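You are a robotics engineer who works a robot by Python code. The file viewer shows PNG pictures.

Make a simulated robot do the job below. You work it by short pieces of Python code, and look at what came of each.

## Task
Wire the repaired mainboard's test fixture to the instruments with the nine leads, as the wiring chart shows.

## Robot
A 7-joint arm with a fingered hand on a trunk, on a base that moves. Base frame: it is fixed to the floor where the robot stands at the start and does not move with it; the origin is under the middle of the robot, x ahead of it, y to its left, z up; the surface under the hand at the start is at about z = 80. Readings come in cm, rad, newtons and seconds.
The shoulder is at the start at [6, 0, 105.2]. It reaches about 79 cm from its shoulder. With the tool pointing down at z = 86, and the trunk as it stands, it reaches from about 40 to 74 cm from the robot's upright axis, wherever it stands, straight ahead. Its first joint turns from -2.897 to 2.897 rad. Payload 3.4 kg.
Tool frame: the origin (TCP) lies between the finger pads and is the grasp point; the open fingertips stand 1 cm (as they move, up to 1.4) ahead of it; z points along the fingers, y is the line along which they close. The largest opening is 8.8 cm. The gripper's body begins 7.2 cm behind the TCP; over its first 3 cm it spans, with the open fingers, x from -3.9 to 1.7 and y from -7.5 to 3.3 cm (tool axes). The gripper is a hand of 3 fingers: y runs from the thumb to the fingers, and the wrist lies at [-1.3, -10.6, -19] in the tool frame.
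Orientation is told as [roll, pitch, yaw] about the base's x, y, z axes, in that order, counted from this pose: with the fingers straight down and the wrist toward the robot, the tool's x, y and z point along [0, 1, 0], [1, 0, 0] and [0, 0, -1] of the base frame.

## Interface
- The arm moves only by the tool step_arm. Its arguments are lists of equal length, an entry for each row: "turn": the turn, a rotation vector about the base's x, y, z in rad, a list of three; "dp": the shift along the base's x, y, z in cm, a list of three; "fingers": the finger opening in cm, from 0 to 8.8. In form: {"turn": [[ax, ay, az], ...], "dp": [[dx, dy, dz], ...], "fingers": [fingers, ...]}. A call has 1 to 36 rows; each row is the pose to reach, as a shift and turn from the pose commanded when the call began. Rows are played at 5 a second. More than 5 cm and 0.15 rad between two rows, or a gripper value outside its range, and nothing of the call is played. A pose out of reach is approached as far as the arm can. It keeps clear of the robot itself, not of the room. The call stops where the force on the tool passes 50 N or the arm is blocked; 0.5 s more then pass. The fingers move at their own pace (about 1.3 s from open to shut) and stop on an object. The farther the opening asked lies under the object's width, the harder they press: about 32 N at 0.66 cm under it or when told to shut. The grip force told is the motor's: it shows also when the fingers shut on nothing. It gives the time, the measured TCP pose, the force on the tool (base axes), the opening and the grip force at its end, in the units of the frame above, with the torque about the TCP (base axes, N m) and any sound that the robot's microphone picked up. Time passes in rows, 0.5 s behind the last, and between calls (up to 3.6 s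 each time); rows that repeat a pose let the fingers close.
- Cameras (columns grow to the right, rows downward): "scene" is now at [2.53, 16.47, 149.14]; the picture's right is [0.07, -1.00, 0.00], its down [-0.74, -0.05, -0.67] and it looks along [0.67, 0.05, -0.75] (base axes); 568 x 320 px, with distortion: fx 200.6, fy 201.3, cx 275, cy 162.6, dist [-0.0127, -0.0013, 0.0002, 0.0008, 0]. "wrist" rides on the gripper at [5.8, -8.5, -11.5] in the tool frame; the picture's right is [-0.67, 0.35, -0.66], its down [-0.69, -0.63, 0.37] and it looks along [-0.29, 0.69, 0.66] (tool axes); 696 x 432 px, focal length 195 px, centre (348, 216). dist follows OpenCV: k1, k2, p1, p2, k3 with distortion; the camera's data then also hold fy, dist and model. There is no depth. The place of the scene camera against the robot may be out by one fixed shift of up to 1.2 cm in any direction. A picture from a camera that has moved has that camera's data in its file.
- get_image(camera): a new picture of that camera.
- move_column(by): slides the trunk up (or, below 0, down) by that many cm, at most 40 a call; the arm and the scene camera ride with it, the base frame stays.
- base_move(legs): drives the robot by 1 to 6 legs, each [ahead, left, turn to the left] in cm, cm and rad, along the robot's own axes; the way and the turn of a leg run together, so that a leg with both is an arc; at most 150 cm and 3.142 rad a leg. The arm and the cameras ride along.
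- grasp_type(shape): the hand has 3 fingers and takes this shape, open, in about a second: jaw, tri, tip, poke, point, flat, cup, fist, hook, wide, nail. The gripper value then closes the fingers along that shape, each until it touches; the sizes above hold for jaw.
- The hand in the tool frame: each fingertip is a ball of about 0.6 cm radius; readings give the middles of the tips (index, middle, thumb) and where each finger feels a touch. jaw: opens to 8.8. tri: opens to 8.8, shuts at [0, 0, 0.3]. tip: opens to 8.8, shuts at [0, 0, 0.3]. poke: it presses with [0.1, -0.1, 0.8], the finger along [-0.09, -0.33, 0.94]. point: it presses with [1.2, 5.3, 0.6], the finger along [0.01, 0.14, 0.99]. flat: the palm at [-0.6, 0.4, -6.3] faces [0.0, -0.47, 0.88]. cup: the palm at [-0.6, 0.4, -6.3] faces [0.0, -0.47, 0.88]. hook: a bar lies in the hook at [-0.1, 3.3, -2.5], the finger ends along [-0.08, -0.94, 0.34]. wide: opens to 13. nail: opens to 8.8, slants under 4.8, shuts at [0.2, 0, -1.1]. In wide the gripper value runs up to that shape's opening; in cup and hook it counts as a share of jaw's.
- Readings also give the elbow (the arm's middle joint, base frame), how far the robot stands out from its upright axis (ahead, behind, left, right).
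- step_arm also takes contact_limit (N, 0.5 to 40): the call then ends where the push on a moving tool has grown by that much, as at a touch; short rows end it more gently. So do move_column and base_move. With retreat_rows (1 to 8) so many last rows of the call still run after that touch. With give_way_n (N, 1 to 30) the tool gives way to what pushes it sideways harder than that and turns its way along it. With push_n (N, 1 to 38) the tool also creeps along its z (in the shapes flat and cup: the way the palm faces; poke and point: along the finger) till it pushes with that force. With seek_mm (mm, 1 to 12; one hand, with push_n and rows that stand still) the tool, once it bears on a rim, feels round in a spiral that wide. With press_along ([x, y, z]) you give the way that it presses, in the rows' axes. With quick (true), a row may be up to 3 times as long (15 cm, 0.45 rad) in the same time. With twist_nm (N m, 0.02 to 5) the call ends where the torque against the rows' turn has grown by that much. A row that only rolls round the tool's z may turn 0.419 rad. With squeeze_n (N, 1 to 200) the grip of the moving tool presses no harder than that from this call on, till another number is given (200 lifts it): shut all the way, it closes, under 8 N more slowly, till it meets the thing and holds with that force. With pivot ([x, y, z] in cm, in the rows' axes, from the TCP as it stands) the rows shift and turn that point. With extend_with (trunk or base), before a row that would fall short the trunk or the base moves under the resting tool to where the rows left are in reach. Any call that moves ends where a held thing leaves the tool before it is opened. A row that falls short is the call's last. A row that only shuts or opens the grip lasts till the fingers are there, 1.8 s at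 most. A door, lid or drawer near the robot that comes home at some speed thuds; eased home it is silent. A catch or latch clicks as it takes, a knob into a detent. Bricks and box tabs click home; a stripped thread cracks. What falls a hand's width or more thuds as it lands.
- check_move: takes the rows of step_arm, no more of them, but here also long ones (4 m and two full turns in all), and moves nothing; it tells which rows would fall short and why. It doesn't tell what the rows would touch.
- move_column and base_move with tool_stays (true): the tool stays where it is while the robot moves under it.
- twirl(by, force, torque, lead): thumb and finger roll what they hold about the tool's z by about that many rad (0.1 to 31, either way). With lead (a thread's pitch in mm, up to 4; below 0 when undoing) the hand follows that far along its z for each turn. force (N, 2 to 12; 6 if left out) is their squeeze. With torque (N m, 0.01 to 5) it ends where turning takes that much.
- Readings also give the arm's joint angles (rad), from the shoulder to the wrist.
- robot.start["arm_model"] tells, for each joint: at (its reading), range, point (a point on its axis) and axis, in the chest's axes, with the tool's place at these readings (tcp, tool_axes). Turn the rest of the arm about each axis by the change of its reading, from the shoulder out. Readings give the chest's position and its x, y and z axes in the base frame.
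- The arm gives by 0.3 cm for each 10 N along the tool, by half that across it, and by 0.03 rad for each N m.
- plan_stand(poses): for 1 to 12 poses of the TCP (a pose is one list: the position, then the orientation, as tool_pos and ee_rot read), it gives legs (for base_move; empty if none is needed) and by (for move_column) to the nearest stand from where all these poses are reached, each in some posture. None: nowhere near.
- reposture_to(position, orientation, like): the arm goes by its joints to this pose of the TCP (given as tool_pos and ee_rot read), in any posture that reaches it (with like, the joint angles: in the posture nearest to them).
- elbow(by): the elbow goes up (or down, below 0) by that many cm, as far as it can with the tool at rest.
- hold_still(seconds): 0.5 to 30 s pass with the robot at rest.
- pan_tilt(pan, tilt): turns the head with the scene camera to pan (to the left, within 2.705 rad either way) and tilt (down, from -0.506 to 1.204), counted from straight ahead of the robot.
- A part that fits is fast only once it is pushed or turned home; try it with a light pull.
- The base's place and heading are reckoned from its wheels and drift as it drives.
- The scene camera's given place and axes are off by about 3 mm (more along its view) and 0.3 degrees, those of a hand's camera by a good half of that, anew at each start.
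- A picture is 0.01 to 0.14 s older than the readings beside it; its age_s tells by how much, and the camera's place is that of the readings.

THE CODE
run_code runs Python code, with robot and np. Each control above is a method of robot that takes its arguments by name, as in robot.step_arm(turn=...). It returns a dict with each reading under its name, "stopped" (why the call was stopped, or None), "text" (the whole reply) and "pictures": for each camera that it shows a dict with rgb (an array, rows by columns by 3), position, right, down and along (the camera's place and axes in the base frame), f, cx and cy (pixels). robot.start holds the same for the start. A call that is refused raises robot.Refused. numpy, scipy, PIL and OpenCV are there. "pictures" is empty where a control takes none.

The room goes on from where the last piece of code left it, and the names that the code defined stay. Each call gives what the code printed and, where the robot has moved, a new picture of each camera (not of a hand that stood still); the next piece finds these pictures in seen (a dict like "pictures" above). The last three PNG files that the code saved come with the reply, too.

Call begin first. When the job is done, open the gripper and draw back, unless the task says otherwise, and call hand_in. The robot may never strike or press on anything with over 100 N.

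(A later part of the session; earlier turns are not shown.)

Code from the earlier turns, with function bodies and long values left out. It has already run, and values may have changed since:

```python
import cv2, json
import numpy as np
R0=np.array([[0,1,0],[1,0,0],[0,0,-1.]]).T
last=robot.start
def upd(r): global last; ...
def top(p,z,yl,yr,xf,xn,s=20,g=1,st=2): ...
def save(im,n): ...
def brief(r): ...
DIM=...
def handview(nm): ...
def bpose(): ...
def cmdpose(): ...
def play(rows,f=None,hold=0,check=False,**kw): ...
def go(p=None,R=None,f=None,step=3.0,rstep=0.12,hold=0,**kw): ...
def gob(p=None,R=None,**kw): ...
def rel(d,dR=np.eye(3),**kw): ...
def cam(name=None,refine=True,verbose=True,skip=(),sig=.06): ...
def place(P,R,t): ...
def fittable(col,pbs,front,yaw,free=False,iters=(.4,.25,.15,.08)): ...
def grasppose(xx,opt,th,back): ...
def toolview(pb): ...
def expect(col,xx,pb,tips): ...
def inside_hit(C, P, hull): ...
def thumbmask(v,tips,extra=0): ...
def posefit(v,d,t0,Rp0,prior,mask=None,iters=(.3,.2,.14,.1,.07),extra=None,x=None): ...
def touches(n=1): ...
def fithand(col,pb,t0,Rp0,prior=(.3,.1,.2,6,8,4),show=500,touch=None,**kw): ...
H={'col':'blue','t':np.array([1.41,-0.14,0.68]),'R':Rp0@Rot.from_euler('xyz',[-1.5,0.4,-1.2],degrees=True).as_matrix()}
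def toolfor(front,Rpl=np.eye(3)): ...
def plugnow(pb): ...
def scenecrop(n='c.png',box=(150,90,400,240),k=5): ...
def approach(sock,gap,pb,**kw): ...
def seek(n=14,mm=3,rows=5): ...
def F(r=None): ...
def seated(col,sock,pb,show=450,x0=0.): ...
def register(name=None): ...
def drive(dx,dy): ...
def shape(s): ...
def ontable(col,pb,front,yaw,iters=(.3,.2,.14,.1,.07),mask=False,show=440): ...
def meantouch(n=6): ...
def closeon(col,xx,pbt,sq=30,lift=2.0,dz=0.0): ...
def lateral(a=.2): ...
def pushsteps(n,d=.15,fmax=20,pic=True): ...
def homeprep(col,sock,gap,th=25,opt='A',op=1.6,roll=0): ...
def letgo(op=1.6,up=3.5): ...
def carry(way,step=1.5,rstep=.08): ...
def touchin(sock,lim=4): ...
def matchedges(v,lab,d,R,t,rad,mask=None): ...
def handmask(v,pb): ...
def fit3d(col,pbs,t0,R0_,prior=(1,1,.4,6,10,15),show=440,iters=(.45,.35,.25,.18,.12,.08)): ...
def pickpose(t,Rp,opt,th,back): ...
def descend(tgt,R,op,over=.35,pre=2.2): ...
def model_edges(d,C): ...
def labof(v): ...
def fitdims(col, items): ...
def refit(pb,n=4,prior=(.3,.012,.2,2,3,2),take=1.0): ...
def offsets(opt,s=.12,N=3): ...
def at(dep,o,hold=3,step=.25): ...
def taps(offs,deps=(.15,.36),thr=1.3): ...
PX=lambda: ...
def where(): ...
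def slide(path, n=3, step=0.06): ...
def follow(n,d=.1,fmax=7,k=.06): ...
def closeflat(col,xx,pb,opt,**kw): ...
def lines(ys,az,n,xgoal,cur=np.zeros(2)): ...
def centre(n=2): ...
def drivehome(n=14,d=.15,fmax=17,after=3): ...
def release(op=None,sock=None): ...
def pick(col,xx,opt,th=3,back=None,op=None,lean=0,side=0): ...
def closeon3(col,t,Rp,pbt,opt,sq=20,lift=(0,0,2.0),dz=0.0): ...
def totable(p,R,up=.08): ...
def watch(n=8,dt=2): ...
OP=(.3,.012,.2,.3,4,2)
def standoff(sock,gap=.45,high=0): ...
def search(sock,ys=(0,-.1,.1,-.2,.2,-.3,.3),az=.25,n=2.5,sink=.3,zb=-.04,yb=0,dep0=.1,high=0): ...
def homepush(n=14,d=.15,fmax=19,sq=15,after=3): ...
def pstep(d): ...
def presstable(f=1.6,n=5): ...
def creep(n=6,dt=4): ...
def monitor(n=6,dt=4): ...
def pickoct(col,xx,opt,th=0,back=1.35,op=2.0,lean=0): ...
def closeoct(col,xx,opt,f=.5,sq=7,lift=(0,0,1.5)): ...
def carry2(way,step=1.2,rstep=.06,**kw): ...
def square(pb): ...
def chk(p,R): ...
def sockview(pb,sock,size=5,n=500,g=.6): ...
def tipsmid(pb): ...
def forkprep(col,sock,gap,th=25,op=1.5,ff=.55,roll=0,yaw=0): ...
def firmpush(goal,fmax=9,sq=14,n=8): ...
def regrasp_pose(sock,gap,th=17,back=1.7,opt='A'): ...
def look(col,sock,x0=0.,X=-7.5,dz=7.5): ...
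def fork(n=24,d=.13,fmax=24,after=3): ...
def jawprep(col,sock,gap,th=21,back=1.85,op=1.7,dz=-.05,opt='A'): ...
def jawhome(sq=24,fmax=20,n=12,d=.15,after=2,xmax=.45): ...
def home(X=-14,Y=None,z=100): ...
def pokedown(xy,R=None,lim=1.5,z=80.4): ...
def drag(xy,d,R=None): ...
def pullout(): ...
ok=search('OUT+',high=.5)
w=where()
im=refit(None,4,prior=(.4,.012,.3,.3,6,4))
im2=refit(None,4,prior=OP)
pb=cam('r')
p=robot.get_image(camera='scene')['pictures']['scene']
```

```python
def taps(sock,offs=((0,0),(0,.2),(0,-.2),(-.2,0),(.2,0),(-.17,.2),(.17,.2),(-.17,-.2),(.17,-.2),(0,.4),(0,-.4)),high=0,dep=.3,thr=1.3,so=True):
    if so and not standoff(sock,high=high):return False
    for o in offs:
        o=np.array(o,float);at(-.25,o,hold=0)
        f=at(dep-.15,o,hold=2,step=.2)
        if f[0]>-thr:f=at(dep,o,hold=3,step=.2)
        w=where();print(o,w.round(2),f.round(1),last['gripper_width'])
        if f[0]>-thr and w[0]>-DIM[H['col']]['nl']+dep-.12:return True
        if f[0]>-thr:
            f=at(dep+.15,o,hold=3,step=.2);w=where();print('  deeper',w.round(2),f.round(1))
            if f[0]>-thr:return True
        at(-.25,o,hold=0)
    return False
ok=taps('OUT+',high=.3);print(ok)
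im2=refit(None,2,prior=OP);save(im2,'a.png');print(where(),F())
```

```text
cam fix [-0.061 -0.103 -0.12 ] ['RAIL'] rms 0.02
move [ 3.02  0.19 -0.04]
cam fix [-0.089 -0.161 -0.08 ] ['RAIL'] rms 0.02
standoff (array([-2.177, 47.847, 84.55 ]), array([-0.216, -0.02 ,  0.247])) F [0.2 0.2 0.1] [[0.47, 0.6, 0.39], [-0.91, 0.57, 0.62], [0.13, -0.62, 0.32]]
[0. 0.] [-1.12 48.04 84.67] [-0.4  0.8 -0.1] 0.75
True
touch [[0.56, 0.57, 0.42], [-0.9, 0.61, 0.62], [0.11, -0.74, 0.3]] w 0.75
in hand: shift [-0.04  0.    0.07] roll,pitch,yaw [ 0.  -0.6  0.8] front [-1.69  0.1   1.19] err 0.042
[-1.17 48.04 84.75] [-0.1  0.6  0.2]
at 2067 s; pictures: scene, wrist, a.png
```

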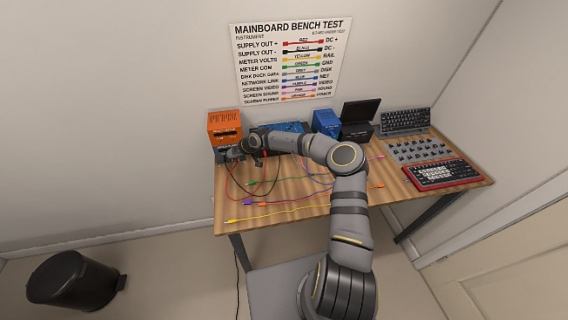

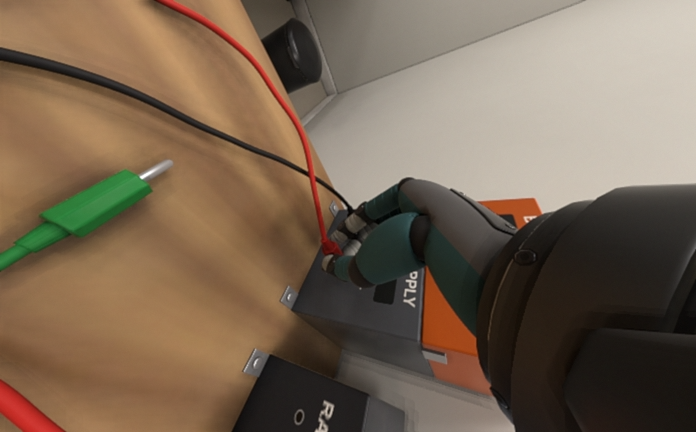

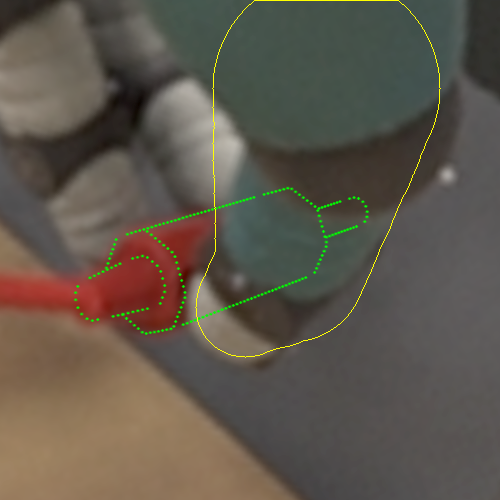

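```python
def finish(col,sock,x0=-.55,th=20,op=1.6,**kw):
    release(op,sock)
    g,im=look(col,sock,x0);save(im,'b.png')
    if g>1.2 or g<.12:print('check');return g
    if jawprep(col,sock,g,th=th,op=op):
        centre(1);sn=jawhome(**kw)
        release(op);g,im=look(col,sock,-.2);save(im,'a.png');return g
firmpush(-.6,fmax=7,sq=11)
finish('red','OUT+',-.6,th=21)
```

```text
0 [-1.13 47.9  84.69] [-0.2 -0.   0.3] [0.02, -0.03, 0.01] 0.76 11.2 
1 [-1.16 47.91 84.72] [-1.3  0.6  0. ] [0.04, -0.03, 0.04] 0.58 10.8 
2 [-1.06 47.92 84.7 ] [-2.5  0.2  0.7] [-0.01, -0.01, 0.04] 0.58 11.6 
3 [-0.7  48.06 84.67] [-2.9  0.5  1.2] [0.02, -0.02, 0.04] 0.58 11.0 
4 [-0.69 48.07 84.71] [-3.6 -0.2 -0.2] [0.01, -0.01, 0.02] 0.58 10.2 
5 [-0.54 47.92 84.71] [-2.8  0.8  1.5] [0.0, 0.0, 0.06] 0.58 11.0 
eased [-1.8  0.1  0.4] [-0.587 47.905 84.682]
relaxed [-0.4  0.1  0.9]
open [-0.2  0.1  0.1] None
t2077.7 p[71.52, 47.11, 87.98] e[-0.449, -0.011, 1.393] F[-0.2, 0.8, -0.5] T[0.02, -0.01, -0.02] w1.83 g0.0 q[0.588, 1.175, 1.18, 1.457, -0.853, 0.503, -1.018] 
t2082.8 p[67.48, 40.25, 92.02] e[-0.528, -0.136, -0.066] F[0.5, 0.4, -0.1] T[-0.01, 0.02, -0.03] w1.83 g0.1 q[-1.216, 0.916, -1.08, 1.684, -0.103, 0.421, 0.56] 
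    mean force : [-0.04, -0.06, 0.07]
cam fix [ 0.053 -0.212  0.022] ['RAIL', 'COM', 'VOLTS'] rms 0.07
red OUT+ gap 0.75 off [-0.01 -0.  ] turn [-0.3 -1.2 -0.6] err 0.026
t2086.8 p[71.15, 47.04, 89.58] e[-0.371, 0.002, 1.496] F[0.3, 0.1, 0.1] T[-0.01, -0.02, 0.01] w1.83 g0.0 q[0.532, 1.134, 1.136, 1.319, -0.546, 0.681, -1.299] 
cam fix [-0.095 -0.223  0.07 ] ['RAIL'] rms 0.02
err [-0.22 -0.21  0.  ]
grip 0.97 7.0 [[0.4, 0.6, 0.26], [-0.94, 0.69, 0.55], [0.02, -0.58, 0.19]] [0.1 1.7 0.8]
cam fix [-0.052 -0.084 -0.079] ['RAIL'] rms 0.01
[-1.833  0.125  0.803]
centre [0.1 2.4 0.7] -> [-0.4  0.3  0.2]
0 [-0.73 48.38 84.71] [-1.9  1.9  1.3] [0.02, -0.01, 0.07] 0.72 21.6 
1 [-0.69 48.39 84.6 ] [-4.8  1.6  0.3] [0.0, 0.02, 0.05] 0.72 21.5 
2 [-0.59 48.49 84.7 ] [-6.5  1.1  0.3] [0.0, 0.03, 0.06] 0.72 21.4 
3 [-0.57 48.47 84.73] [-10.    1.2   0.7] [0.0, 0.03, 0.06] 0.73 21.6 
4 [-0.45 48.48 84.74] [-12.5   0.4   0.7] [0.01, 0.02, 0.07] 0.7 18.8 
5 [-0.29 48.27 84.75] [-10.    0.1   0.6] [0.01, 0.03, 0.01] 0.67 19.6 
6 [-0.27 48.36 84.78] [-11.9  -1.3   0.5] [-0.01, 0.04, 0.01] 0.67 19.0 
7 [-0.01 48.36 84.72] [-9.4 -0.6  1.6] [-0.01, 0.04, -0.01] 0.67 18.4 
8 [ 0.15 48.32 84.8 ] [-9.9 -1.   1.9] [0.02, 0.04, 0.0] 0.67 18.7 snap
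9 [ 0.15 48.29 84.83] [-10.2  -0.5   2.9] [0.01, 0.0, -0.03] 0.72 18.1 
10 [ 0.37 48.28 84.82] [-14.4  -1.4   2.8] [0.02, 0.06, -0.03] 0.71 20.0 
eased [0.7 1.2 2.5] [ 0.341 48.255 84.777]
relaxed [0.5 0.9 2.4]
open [0.2 0.4 0.7] None
t2110.8 p[72.54, 46.98, 87.65] e[-0.374, 0.004, 1.502] F[0.3, 0.3, -0.3] T[0.02, -0.02, 0.0] w1.72 g0.1 q[0.476, 1.197, 1.105, 1.23, -0.543, 0.688, -1.344] 
t2116.1 p[67.43, 40.19, 92.02] e[-0.519, -0.149, -0.063] F[-0.8, 0.1, 0.2] T[0.0, 0.02, 0.01] w1.72 g0.0 q[-1.236, 0.93, -1.105, 1.702, -0.051, 0.398, 0.531] 
    mean force : [0.17, -0.11, 0.01]
cam fix [-0.11  -0.243  0.026] ['RAIL', 'GND', 'COM', 'VOLTS'] rms 0.05
red OUT+ gap -0.01 off [-0.02 -0.  ] turn [-0.2 -0.1  0.1] err 0.027
at 2116 s; pictures: scene, wrist, b.png, a.png
```

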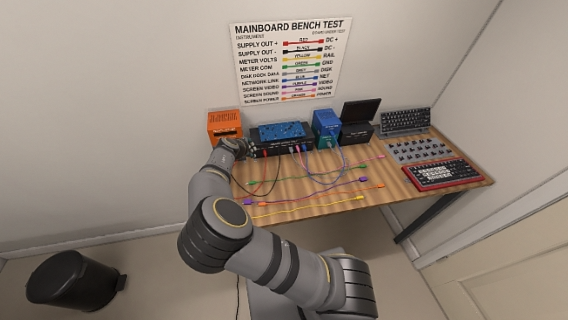

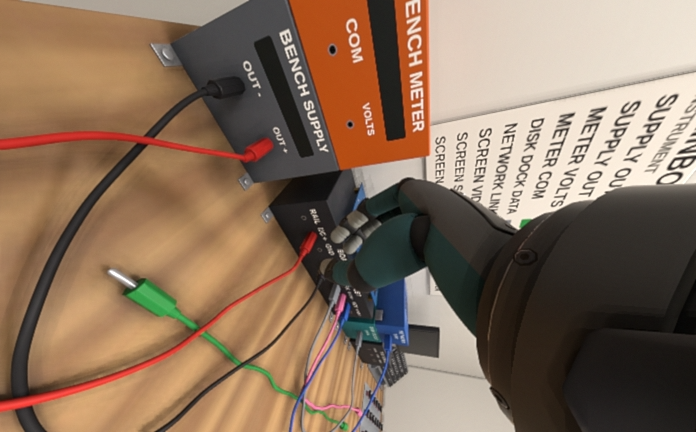

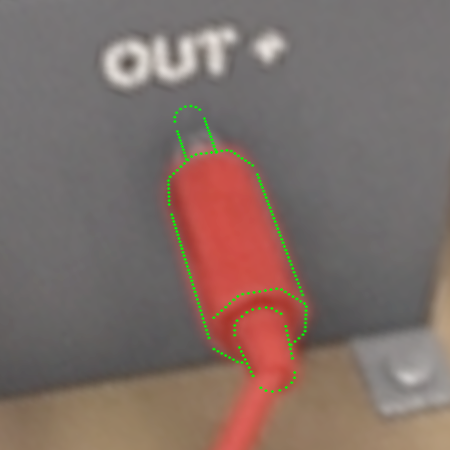

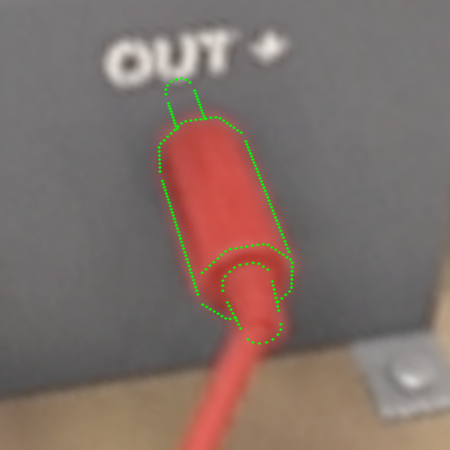

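```python
pb=register('r')
home(Y=40);drive(2,0)
brief(gob([-10,38,90],R0,hold=3));pb=register('r');pb=cam('r')
save(top(pb,80.6,58,24,-2,-30,24),'b.png')
xx,im=ontable('green',pb,[-13.5,44.3],89);save(im,'a.png')
```

```text
cam fix [-0.132 -0.265  0.019] ['RAIL', 'GND', 'COM', 'VOLTS'] rms 0.03
rot [ 0.018  0.053 -0.052]
BN [72.374 -0.757  0.   ] -3.8158703902091817
t2121.3 p[61.08, 40.14, 100.04] e[0.003, 0.001, -0.065] F[0.7, -0.6, -0.4] T[0.0, 0.01, -0.01] w1.72 g0.1 q[-0.654, 0.126, -0.454, 1.934, -0.23, 0.48, 0.445] 
base [11.86, 32.01, -0.015] None [56.0, 27.1, 27.7, 27.5]
t2123.9 p[64.77, 37.79, 89.87] e[0.003, 0.001, -0.065] F[0.1, 0.4, 0.0] T[0.01, 0.03, -0.02] w1.72 g0.1 q[-0.466, 0.368, -0.349, 1.991, -0.072, 0.171, 0.298] 
    mean force : [0.58, 0.1, -0.18]
cam fix [ 0.165 -0.057  0.035] ['RAIL', 'COM', 'VOLTS'] rms 0.05
rot [-0.051 -0.039 -0.06 ]
BN [72.18 -0.7   0.  ] -3.8581885408035475
cam fix [-0.006  0.013  0.023] ['RAIL', 'COM', 'VOLTS'] rms 0.06
green on table [-13.6   44.22  80.03  88.51] err 0.031
at 2124 s; pictures: scene, wrist, b.png, a.png
```

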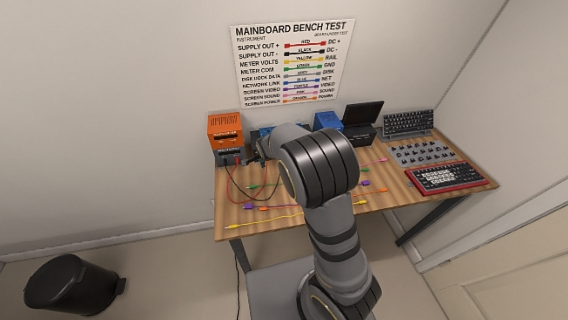

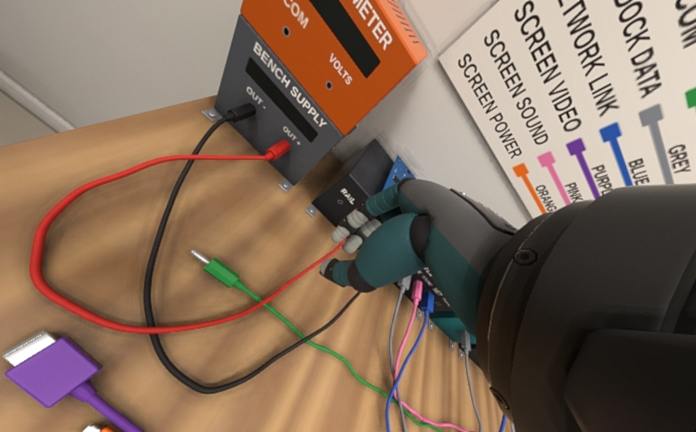

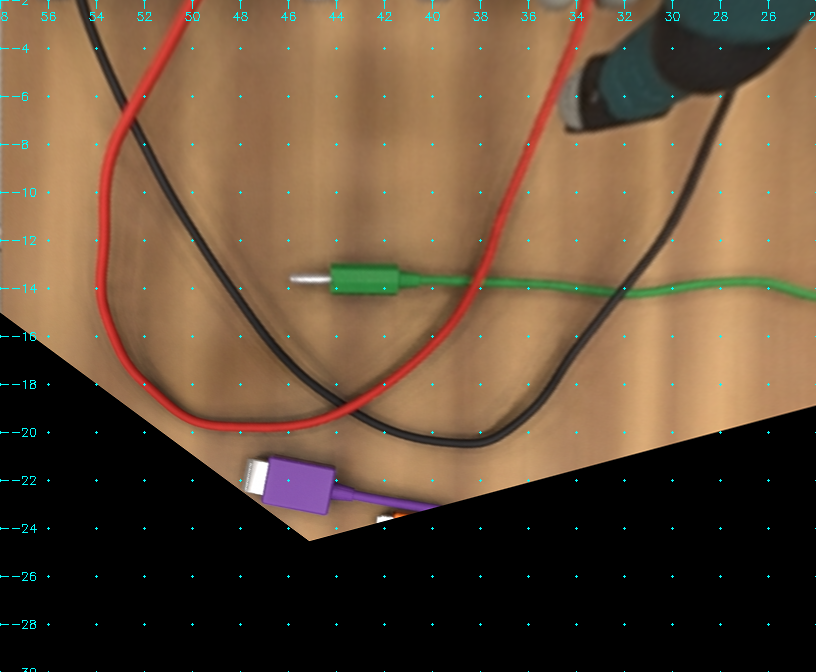

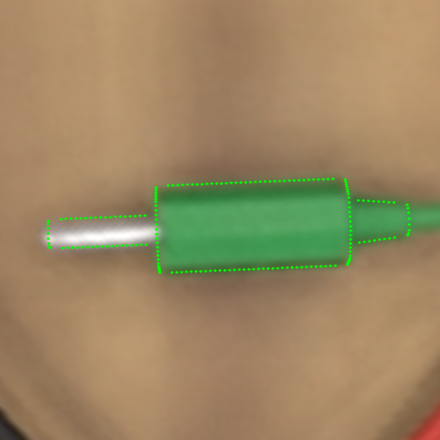

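```python
x3,im=pickoct('green',xx,'B',th=2,back=1.45,op=1.9);save(im,'b.png')
im=closeoct('green',x3,'B',f=.3);H['roll']=0;save(im,'a.png')
if last.get('touch') and abs(H['t'][2]-.38)<.25:
    ok=carry2([(-12,45,87,88,3),(-11,51,90,88,10),(-11,57,93,88,15),(-11,57,102,85,20)],contact_limit=3.5)
    scenecrop(box=(190,100,400,230),k=5)
```

```text
t2125.2 p[61.56, 42.92, 85.7] e[0.033, 0.002, -0.093] F[-0.1, -0.2, 0.1] T[0.03, -0.05, 0.0] w1.94 g0.1 q[-0.838, 0.461, -0.578, 2.105, -0.049, 0.042, 0.522] 
cam fix [ 0.007 -0.034  0.045] ['VOLTS'] rms 0.02
t2130.5 p[61.46, 42.84, 81.03] e[0.033, 0.002, -0.093] F[-0.7, 0.1, 0.8] T[0.02, 0.01, 0.02] w1.94 g0.0 q[-0.766, 0.6, -0.497, 2.089, -0.023, -0.08, 0.541] 
cam fix [ 0.001  0.046 -0.007] ['VOLTS'] rms 0.01
tool [-13.688  42.773  81.011] aim [-13.64   42.762  81.13 ]
green on table [-13.55  44.13  80.03  87.58] err 0.044
pressed [ 0.5 -0.8  5.2] 1.55 [[0.63, 0.85, 0.61], [-1.18, 1.11, 0.86], [0.17, -1.37, 0.88]] tp [-13.71  42.81  80.93] tips [[-12.57, 43.31, 80.64], [-12.41, 41.88, 80.57], [-14.95, 42.8, 80.71]]
green on table [-13.7   44.14  80.03  89.68] err 0.038
plug in tool [ 1.32 -0.02  0.34]
t2135.7 p[61.45, 42.92, 80.82] e[0.033, -0.004, -0.095] F[0.3, -1.0, 5.1] T[0.0, 0.03, 0.0] w1.41 g6.8 q[-0.771, 0.607, -0.503, 2.089, -0.017, -0.091, 0.543] 
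    mean force : [0.57, -0.87, 5.03]
    touch : [[0.52, 0.74, 0.5], [-1.06, 0.87, 0.53], [0.11, -0.79, 0.36]]
tp [-13.62  42.87  80.91] tips [[-12.52, 43.35, 80.7], [-12.48, 42.0, 80.76], [-14.64, 42.9, 80.69]]
t2137.3 p[61.47, 42.81, 82.27] e[0.033, -0.002, -0.095] F[-0.6, 0.0, 0.0] T[0.04, 0.0, -0.04] w1.38 g7.0 q[-0.784, 0.564, -0.518, 2.096, -0.023, -0.054, 0.532] 
    touch : [[0.36, 0.71, 0.36], [-0.98, 0.72, 0.26], [-0.02, -0.61, 0.26]]
expected [ 1.26 -0.12  0.33]
touch [[0.44, 0.72, 0.3], [-0.87, 0.72, 0.31], [-0.02, -0.6, 0.29]] w 1.38
in hand: shift [ 0.05 -0.    0.03] roll,pitch,yaw [ 0.  -0.5 -1.5] front [ 1.31 -0.01  0.3 ] err 0.035
(-12, 45, 87, 88, 3) F [0.3 0.1 0.3] w 1.35 6.7 q [-0.728, 0.438, -0.478, 2.046, -0.042, 0.075, 0.501]
(-11, 51, 90, 88, 10) F [-0.3 -0.5  0.4] w 1.23 6.7 q [-0.733, 0.433, -0.4, 1.932, 0.031, 0.152, 0.548]
(-11, 57, 93, 88, 15) F [-0.   0.2  0.6] w 1.23 6.7 q [-0.838, 0.445, -0.417, 1.82, 0.066, 0.225, 0.646]
(-11, 57, 102, 85, 20) F [-0.   0.2  0.3] w 1.22 7.1 q [-0.874, 0.274, -0.468, 1.765, 0.047, 0.401, 0.693]
at 2152 s; pictures: scene, wrist, b.png, a.png, c.png
```

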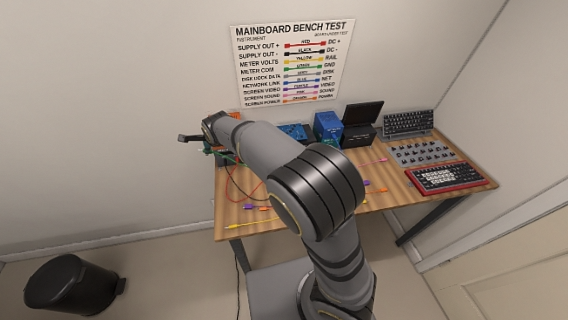

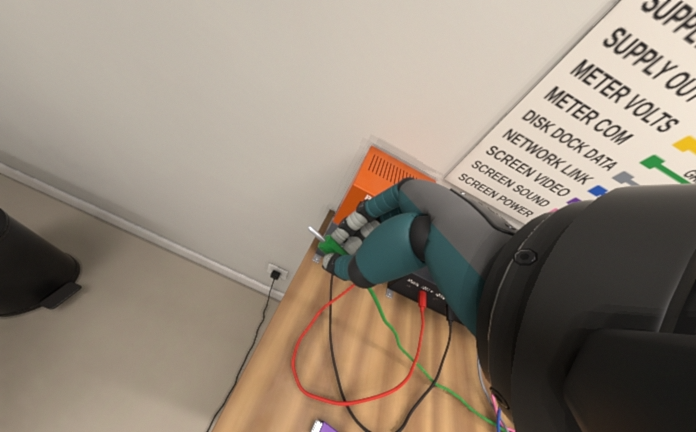

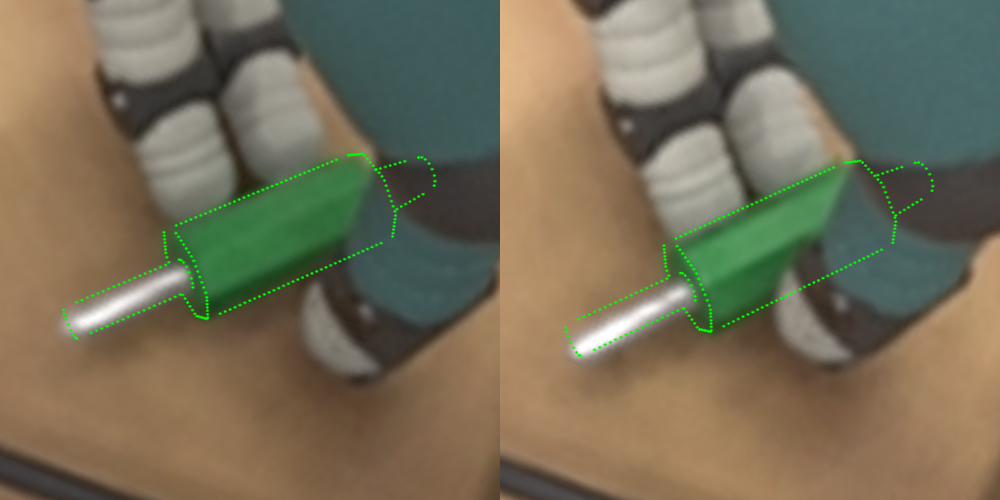

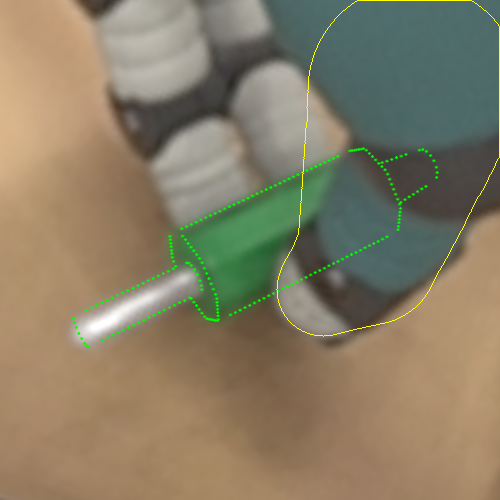

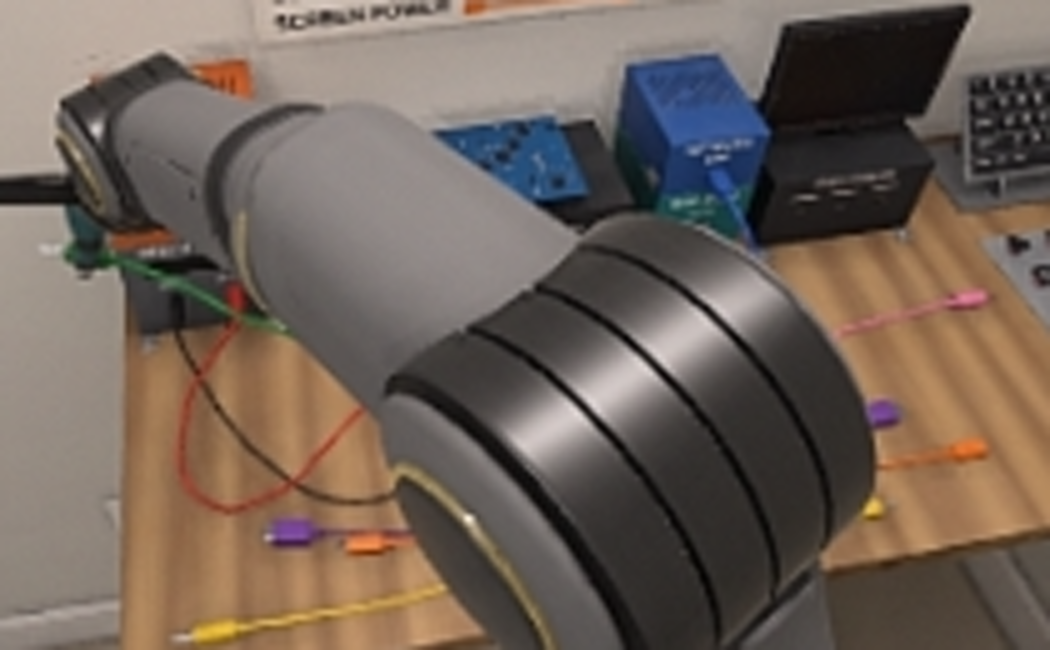

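```python
ok=carry2([(-11,57,112,80,22)],contact_limit=3.5);pb=cam('r',refine=False);a=top(pb,80.6,58,4,2,-26,12)
if ok:ok=carry2([(-11,57,120,70,22)],contact_limit=3.5)
pb=cam('r',refine=False);b=top(pb,80.6,58,4,2,-26,12);save(np.vstack([a,b]),'b.png')
im=refit(None,2,prior=OP)
```

```text
(-11, 57, 112, 80, 22) F [-0.6  0.4 -0.9] w 1.36 7.4 q [-0.955, 0.183, -0.529, 1.559, -0.086, 0.691, 0.881]
(-11, 57, 120, 70, 22) F [-0.5  0.3  0.1] w 1.35 6.8 q [-1.0, 0.222, -0.555, 1.265, -0.197, 0.991, 1.087]
touch [[0.48, 0.7, 0.37], [-0.86, 0.7, 0.3], [0.07, -0.52, 0.21]] w 1.23
in hand: shift [ 0.03 -0.   -0.02] roll,pitch,yaw [ 0.  -2.9 -1.1] front [1.34 0.05 0.32] err 0.031
at 2162 s; pictures: scene, wrist, b.png
```

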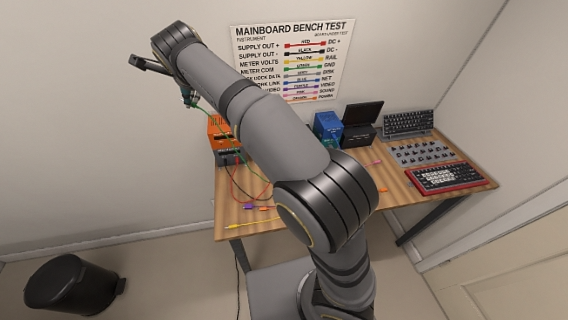

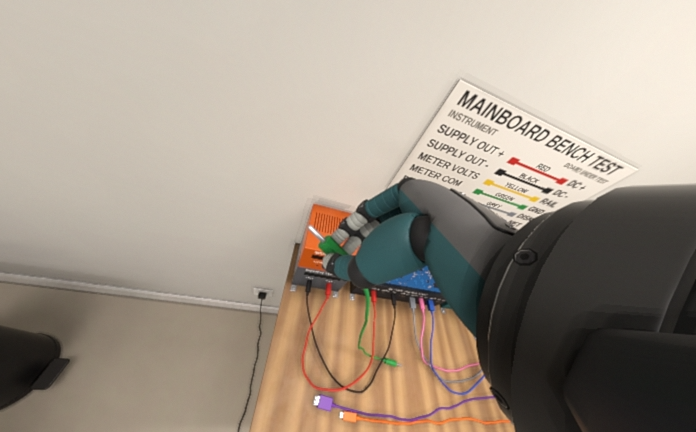

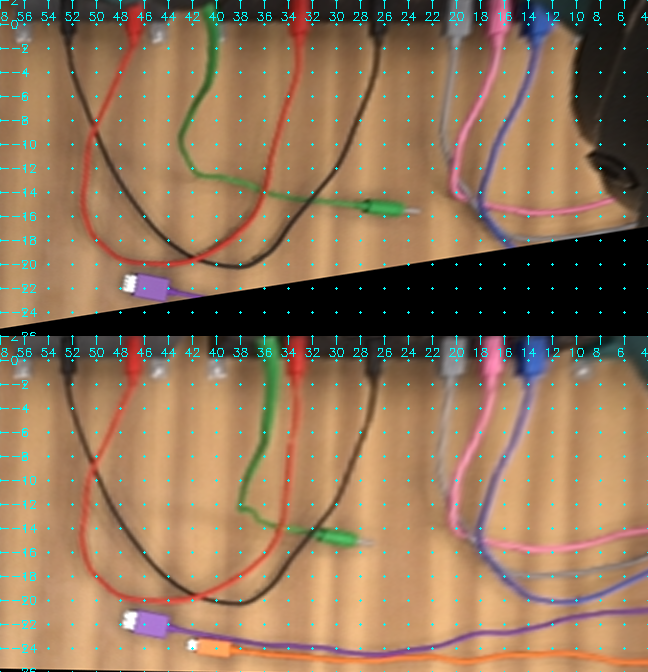

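```python
ok=carry2([(-9,57,124,65,22)],contact_limit=3.5);go(hold=2);pb=cam('r',refine=False);a=top(pb,80.6,58,18,2,-26,16)
if ok:ok=carry2([(-8,57,127,60,22)],contact_limit=3.5)
go(hold=2);pb=cam('r',refine=False);b=top(pb,80.6,58,18,2,-26,16);save(np.hstack([a,b]),'b.png')
scenecrop(box=(170,90,330,230),k=5)
```

```text
(-9, 57, 124, 65, 22) F [ 0.3 -0.1 -0.4] w 1.23 6.7 q [-0.873, 0.431, -0.548, 0.836, -0.101, 1.264, 1.028]
STOPPED: None ['row 3 (row 3: the arm is stretched; short by 0.6 cm and 0.017 rad)']
(-8, 57, 127, 60, 22) F [-0.5  0.2  0. ] w 1.27 7.0 q [-0.672, 0.696, -0.494, 0.274, -0.023, 1.562, 1.045]
at 2167 s; pictures: scene, wrist, b.png, c.png
```

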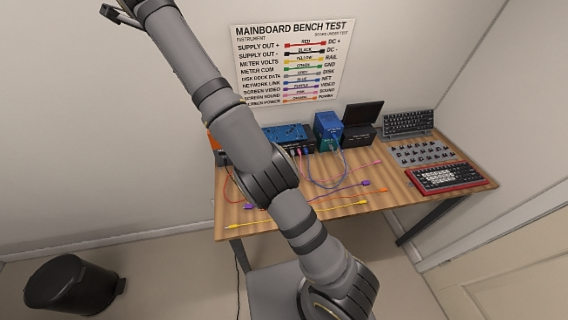

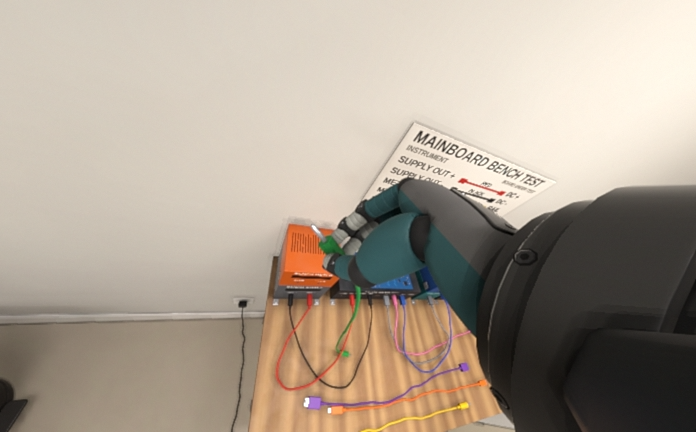

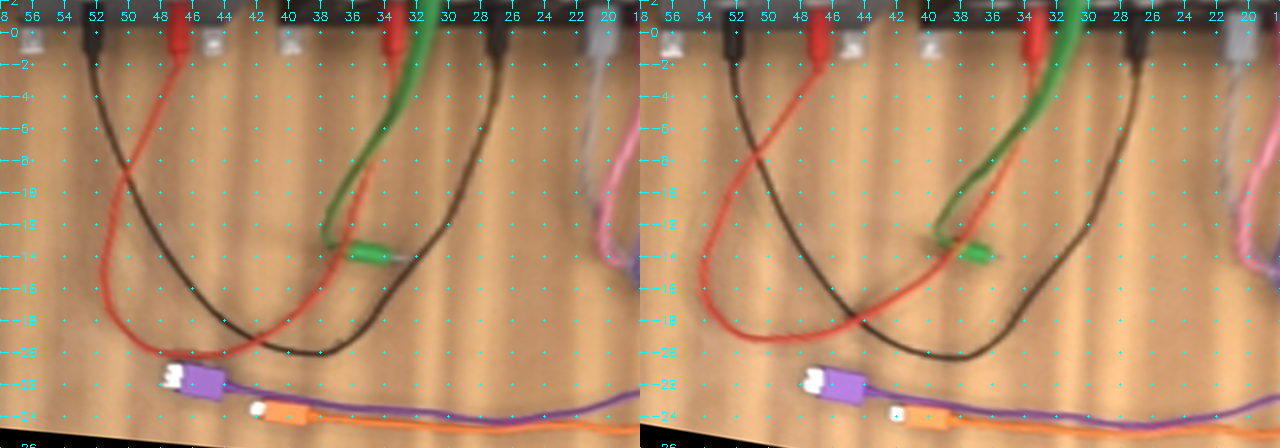

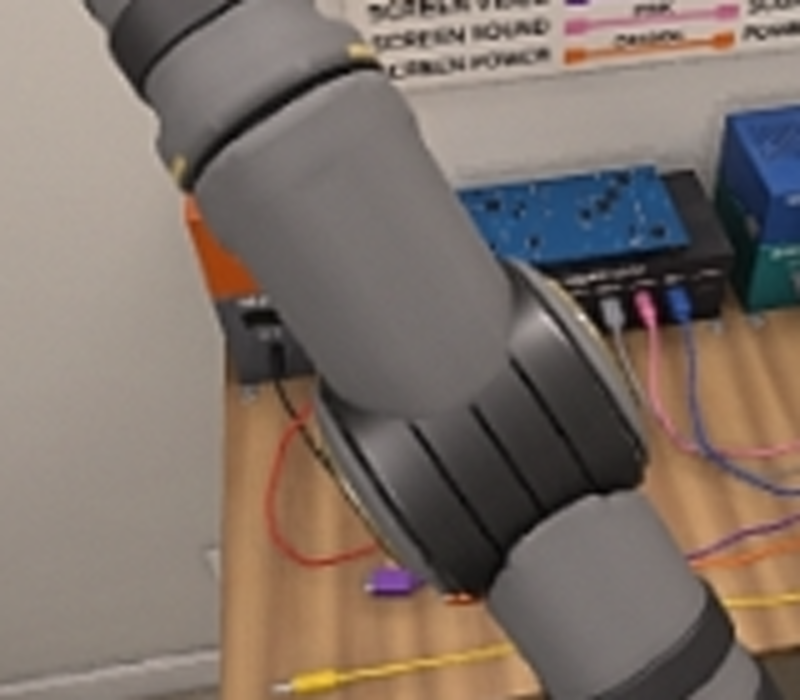

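```python
ok=carry2([(-11,57,126.5,70,40),(-11,57,131,70,45)],contact_limit=3.5);go(hold=3);pb=cam('r',refine=False);a=top(pb,80.6,58,18,2,-26,20);save(a,'b.png')
scenecrop(box=(170,90,330,230),k=5)
```

```text
(-11, 57, 126.5, 70, 40) F [0.6 0.4 0. ] w 1.03 6.7 q [-1.005, 0.119, -0.595, 1.269, -0.061, 0.878, 1.072]
(-11, 57, 131, 70, 45) F [-0.8 -0.1 -1.2] w 1.02 7.3 q [-0.965, 0.133, -0.59, 1.145, 0.019, 0.922, 1.052]
at 2173 s; pictures: scene, wrist, b.png, c.png
```

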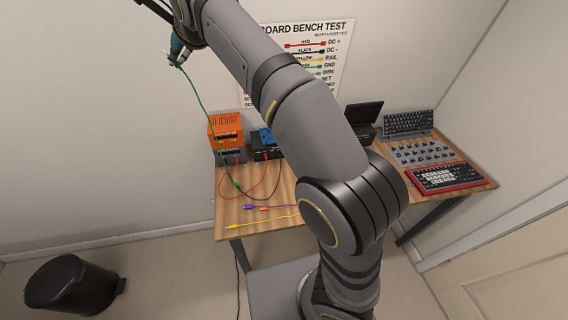

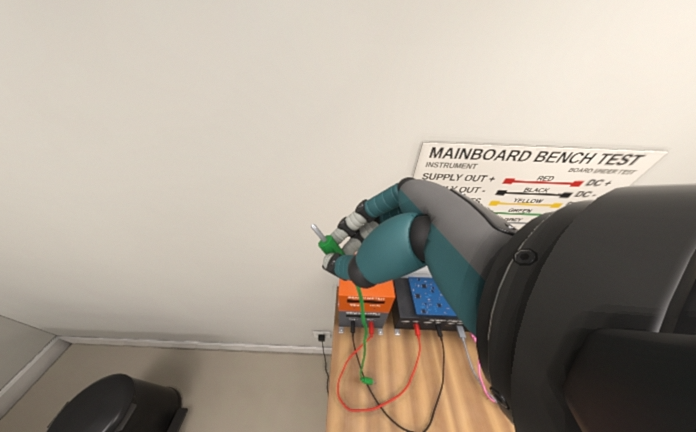

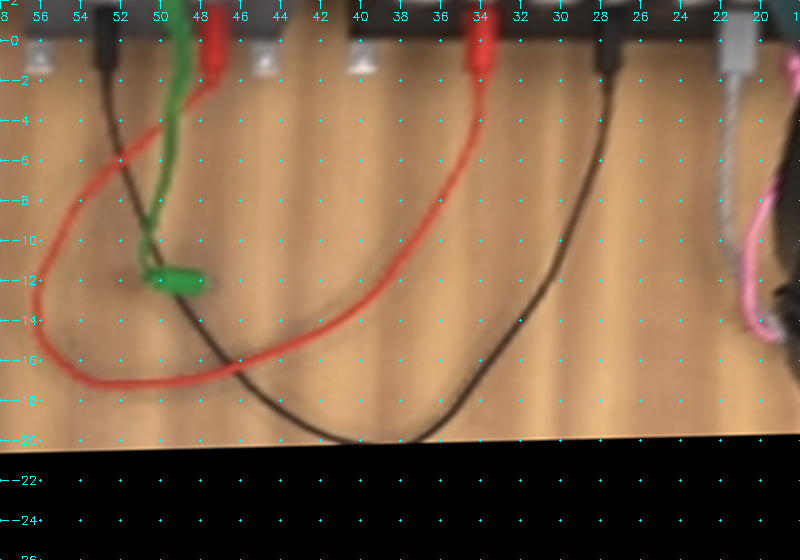

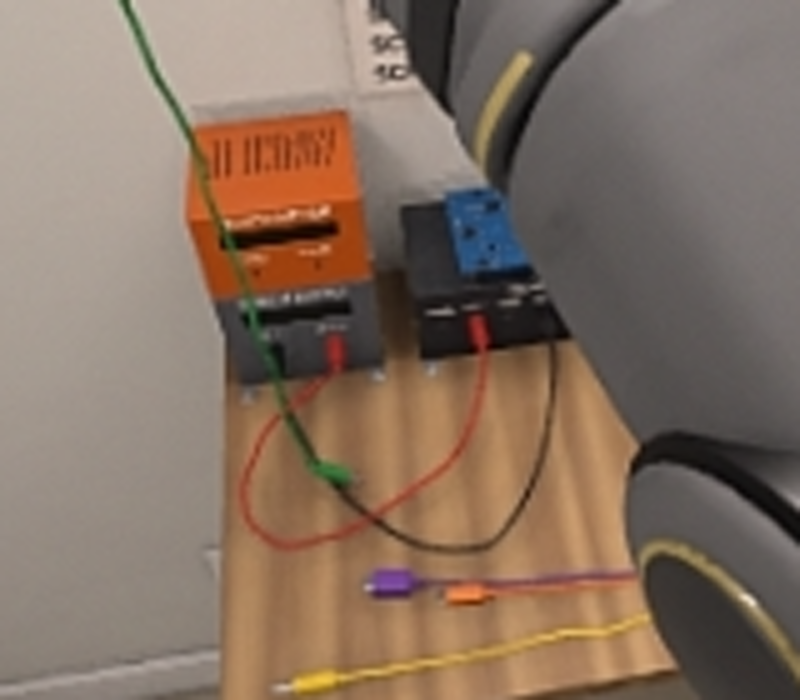

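```python
ok=carry2([(-11,56,135,70,48)],contact_limit=3.5)
if ok:ok=carry2([(-8,48,135,60,48)],step=.6,contact_limit=3.5)
upd(robot.hold_still(seconds=3));pb=cam('r',refine=False);a=top(pb,81.5,58,18,2,-26,16)
scenecrop(box=(170,90,330,230),k=5);save(a,'b.png')
```

```text
(-11, 56, 135, 70, 48) F [ 0.3 -0.3  0.6] w 1.04 6.7 q [-0.89, 0.176, -0.592, 0.979, 0.129, 1.018, 1.012]
(-8, 48, 135, 60, 48) F [ 0.2 -0.9 -0.8] w 1.04 6.9 q [-0.813, 0.129, -0.648, 1.037, 0.079, 0.998, 1.042]
at 2183 s; pictures: scene, wrist, c.png, b.png
```

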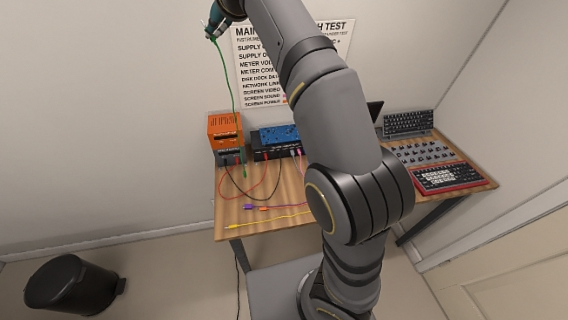

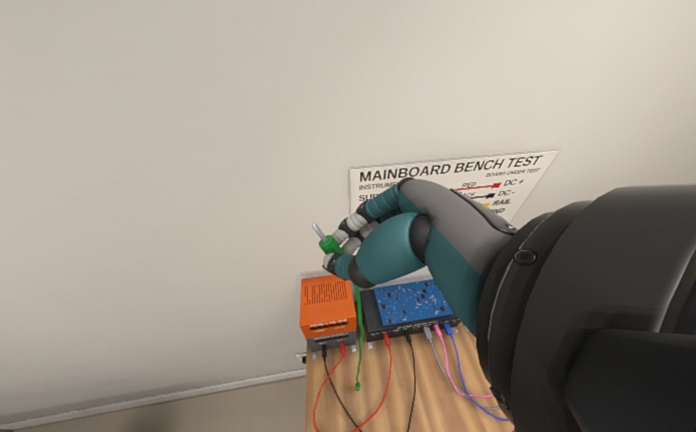

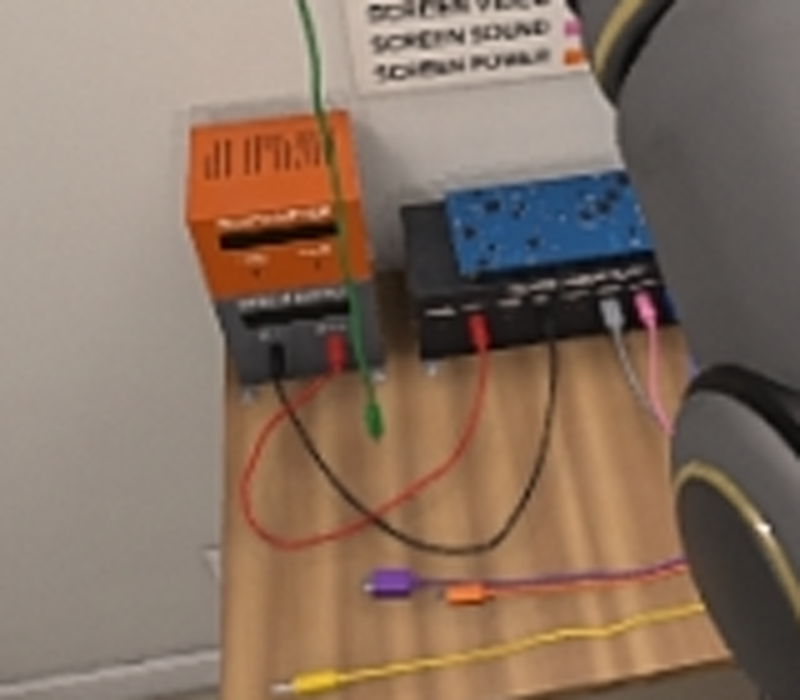

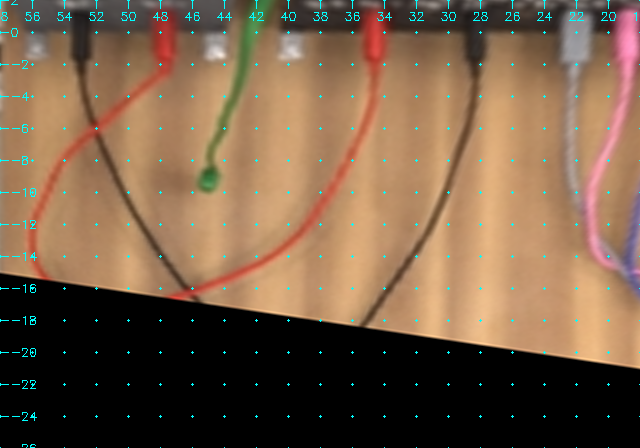

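```python
ok=carry2([(-5.5,46,134.5,55,48),(-5.5,46,132.8,55,48)],step=.5,contact_limit=3.5)
upd(robot.hold_still(seconds=1.5))
if ok:ok=carry2([(-10,47.5,130,50,45),(-17,49,123,40,40)],step=.9,contact_limit=3.5)
go(hold=2);pb=cam('r',refine=False);save(pb['rgb'],'a.png')
scenecrop(box=(170,90,330,230),k=5)
```

```text
(-5.5, 46, 134.5, 55, 48) F [-1.1  0.7 -0.7] w 1.03 7.1 q [-0.749, 0.204, -0.674, 0.974, 0.11, 0.998, 1.07]
(-5.5, 46, 132.8, 55, 48) F [ 0.7  0.6 -0.1] w 1.03 6.5 q [-0.798, 0.15, -0.67, 1.1, 0.042, 0.92, 1.1]
(-10, 47.5, 130, 50, 45) F [-0.4 -1.2  0.7] w 1.05 6.9 q [-0.988, -0.049, -0.569, 1.349, -0.438, 0.953, 1.482]
(-17, 49, 123, 40, 40) F [-0.9  1.1  0.2] w 0.91 7.5 q [-1.138, -0.225, -0.393, 1.709, -0.871, 1.157, 2.026]
at 2197 s; pictures: scene, wrist, a.png, c.png
```

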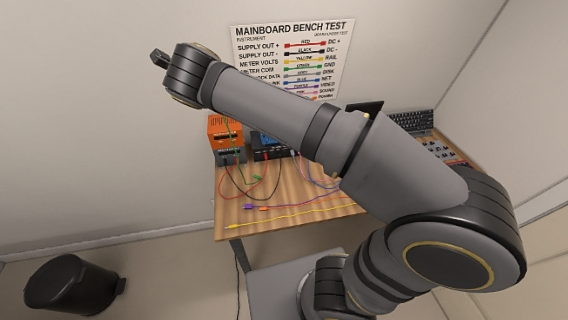

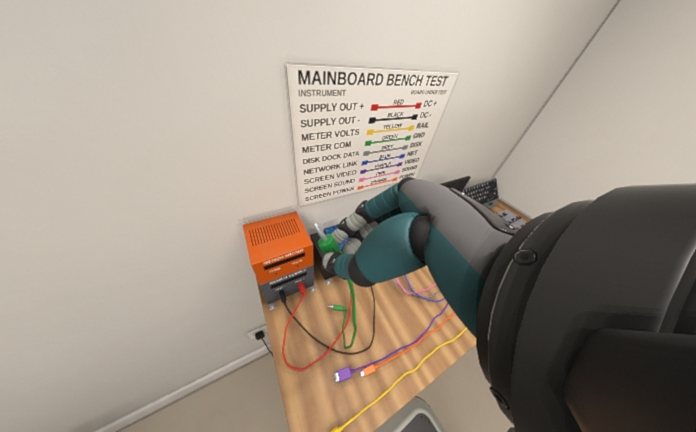

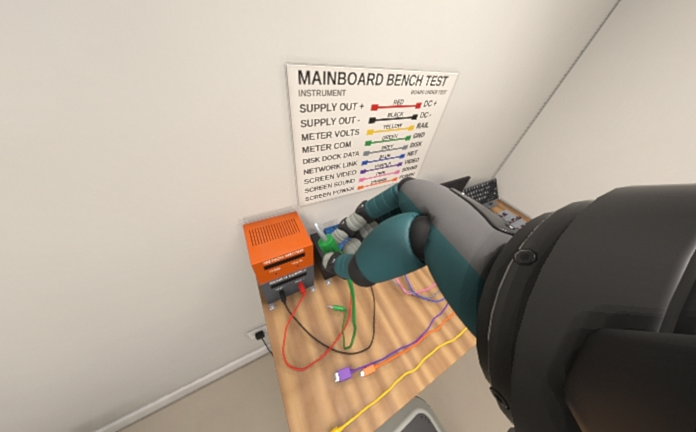

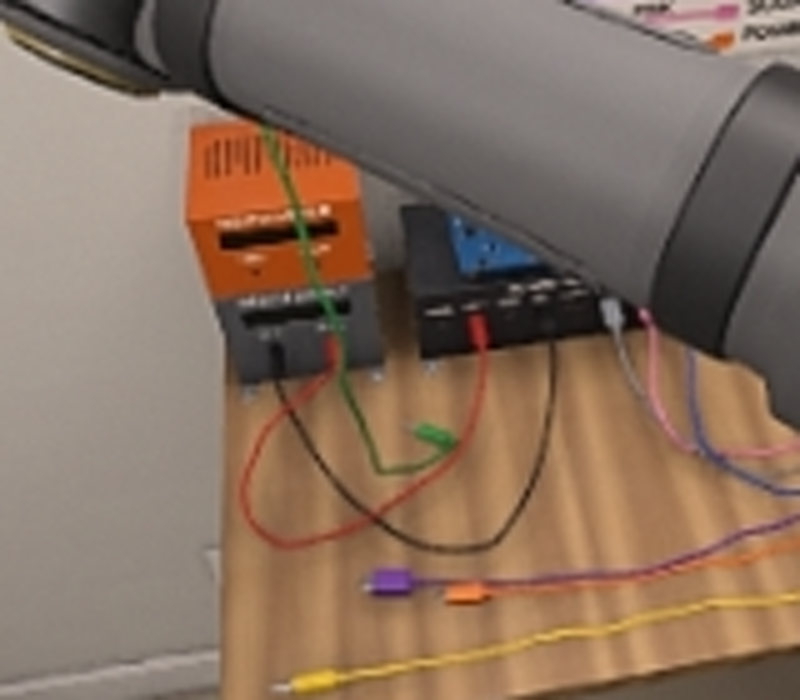

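```python
ok=carry2([(-12,57.5,122,50,40),(-12,57.5,126,50,40)],step=.8,contact_limit=3.5)
go(hold=3);pb=cam('r',refine=False);save(top(pb,80.6,58,28,2,-22,24),'b.png')
scenecrop(box=(170,90,330,230),k=5)
```

```text
(-12, 57.5, 122, 50, 40) F [-0.3  0.3 -0.6] w 0.92 7.0 q [-1.089, 0.099, -0.45, 1.424, -0.614, 0.967, 1.798]
(-12, 57.5, 126, 50, 40) F [ 0.6  0.3 -0.3] w 1.04 7.5 q [-1.059, 0.141, -0.443, 1.246, -0.539, 1.073, 1.691]
at 2209 s; pictures: scene, wrist, b.png, c.png
```

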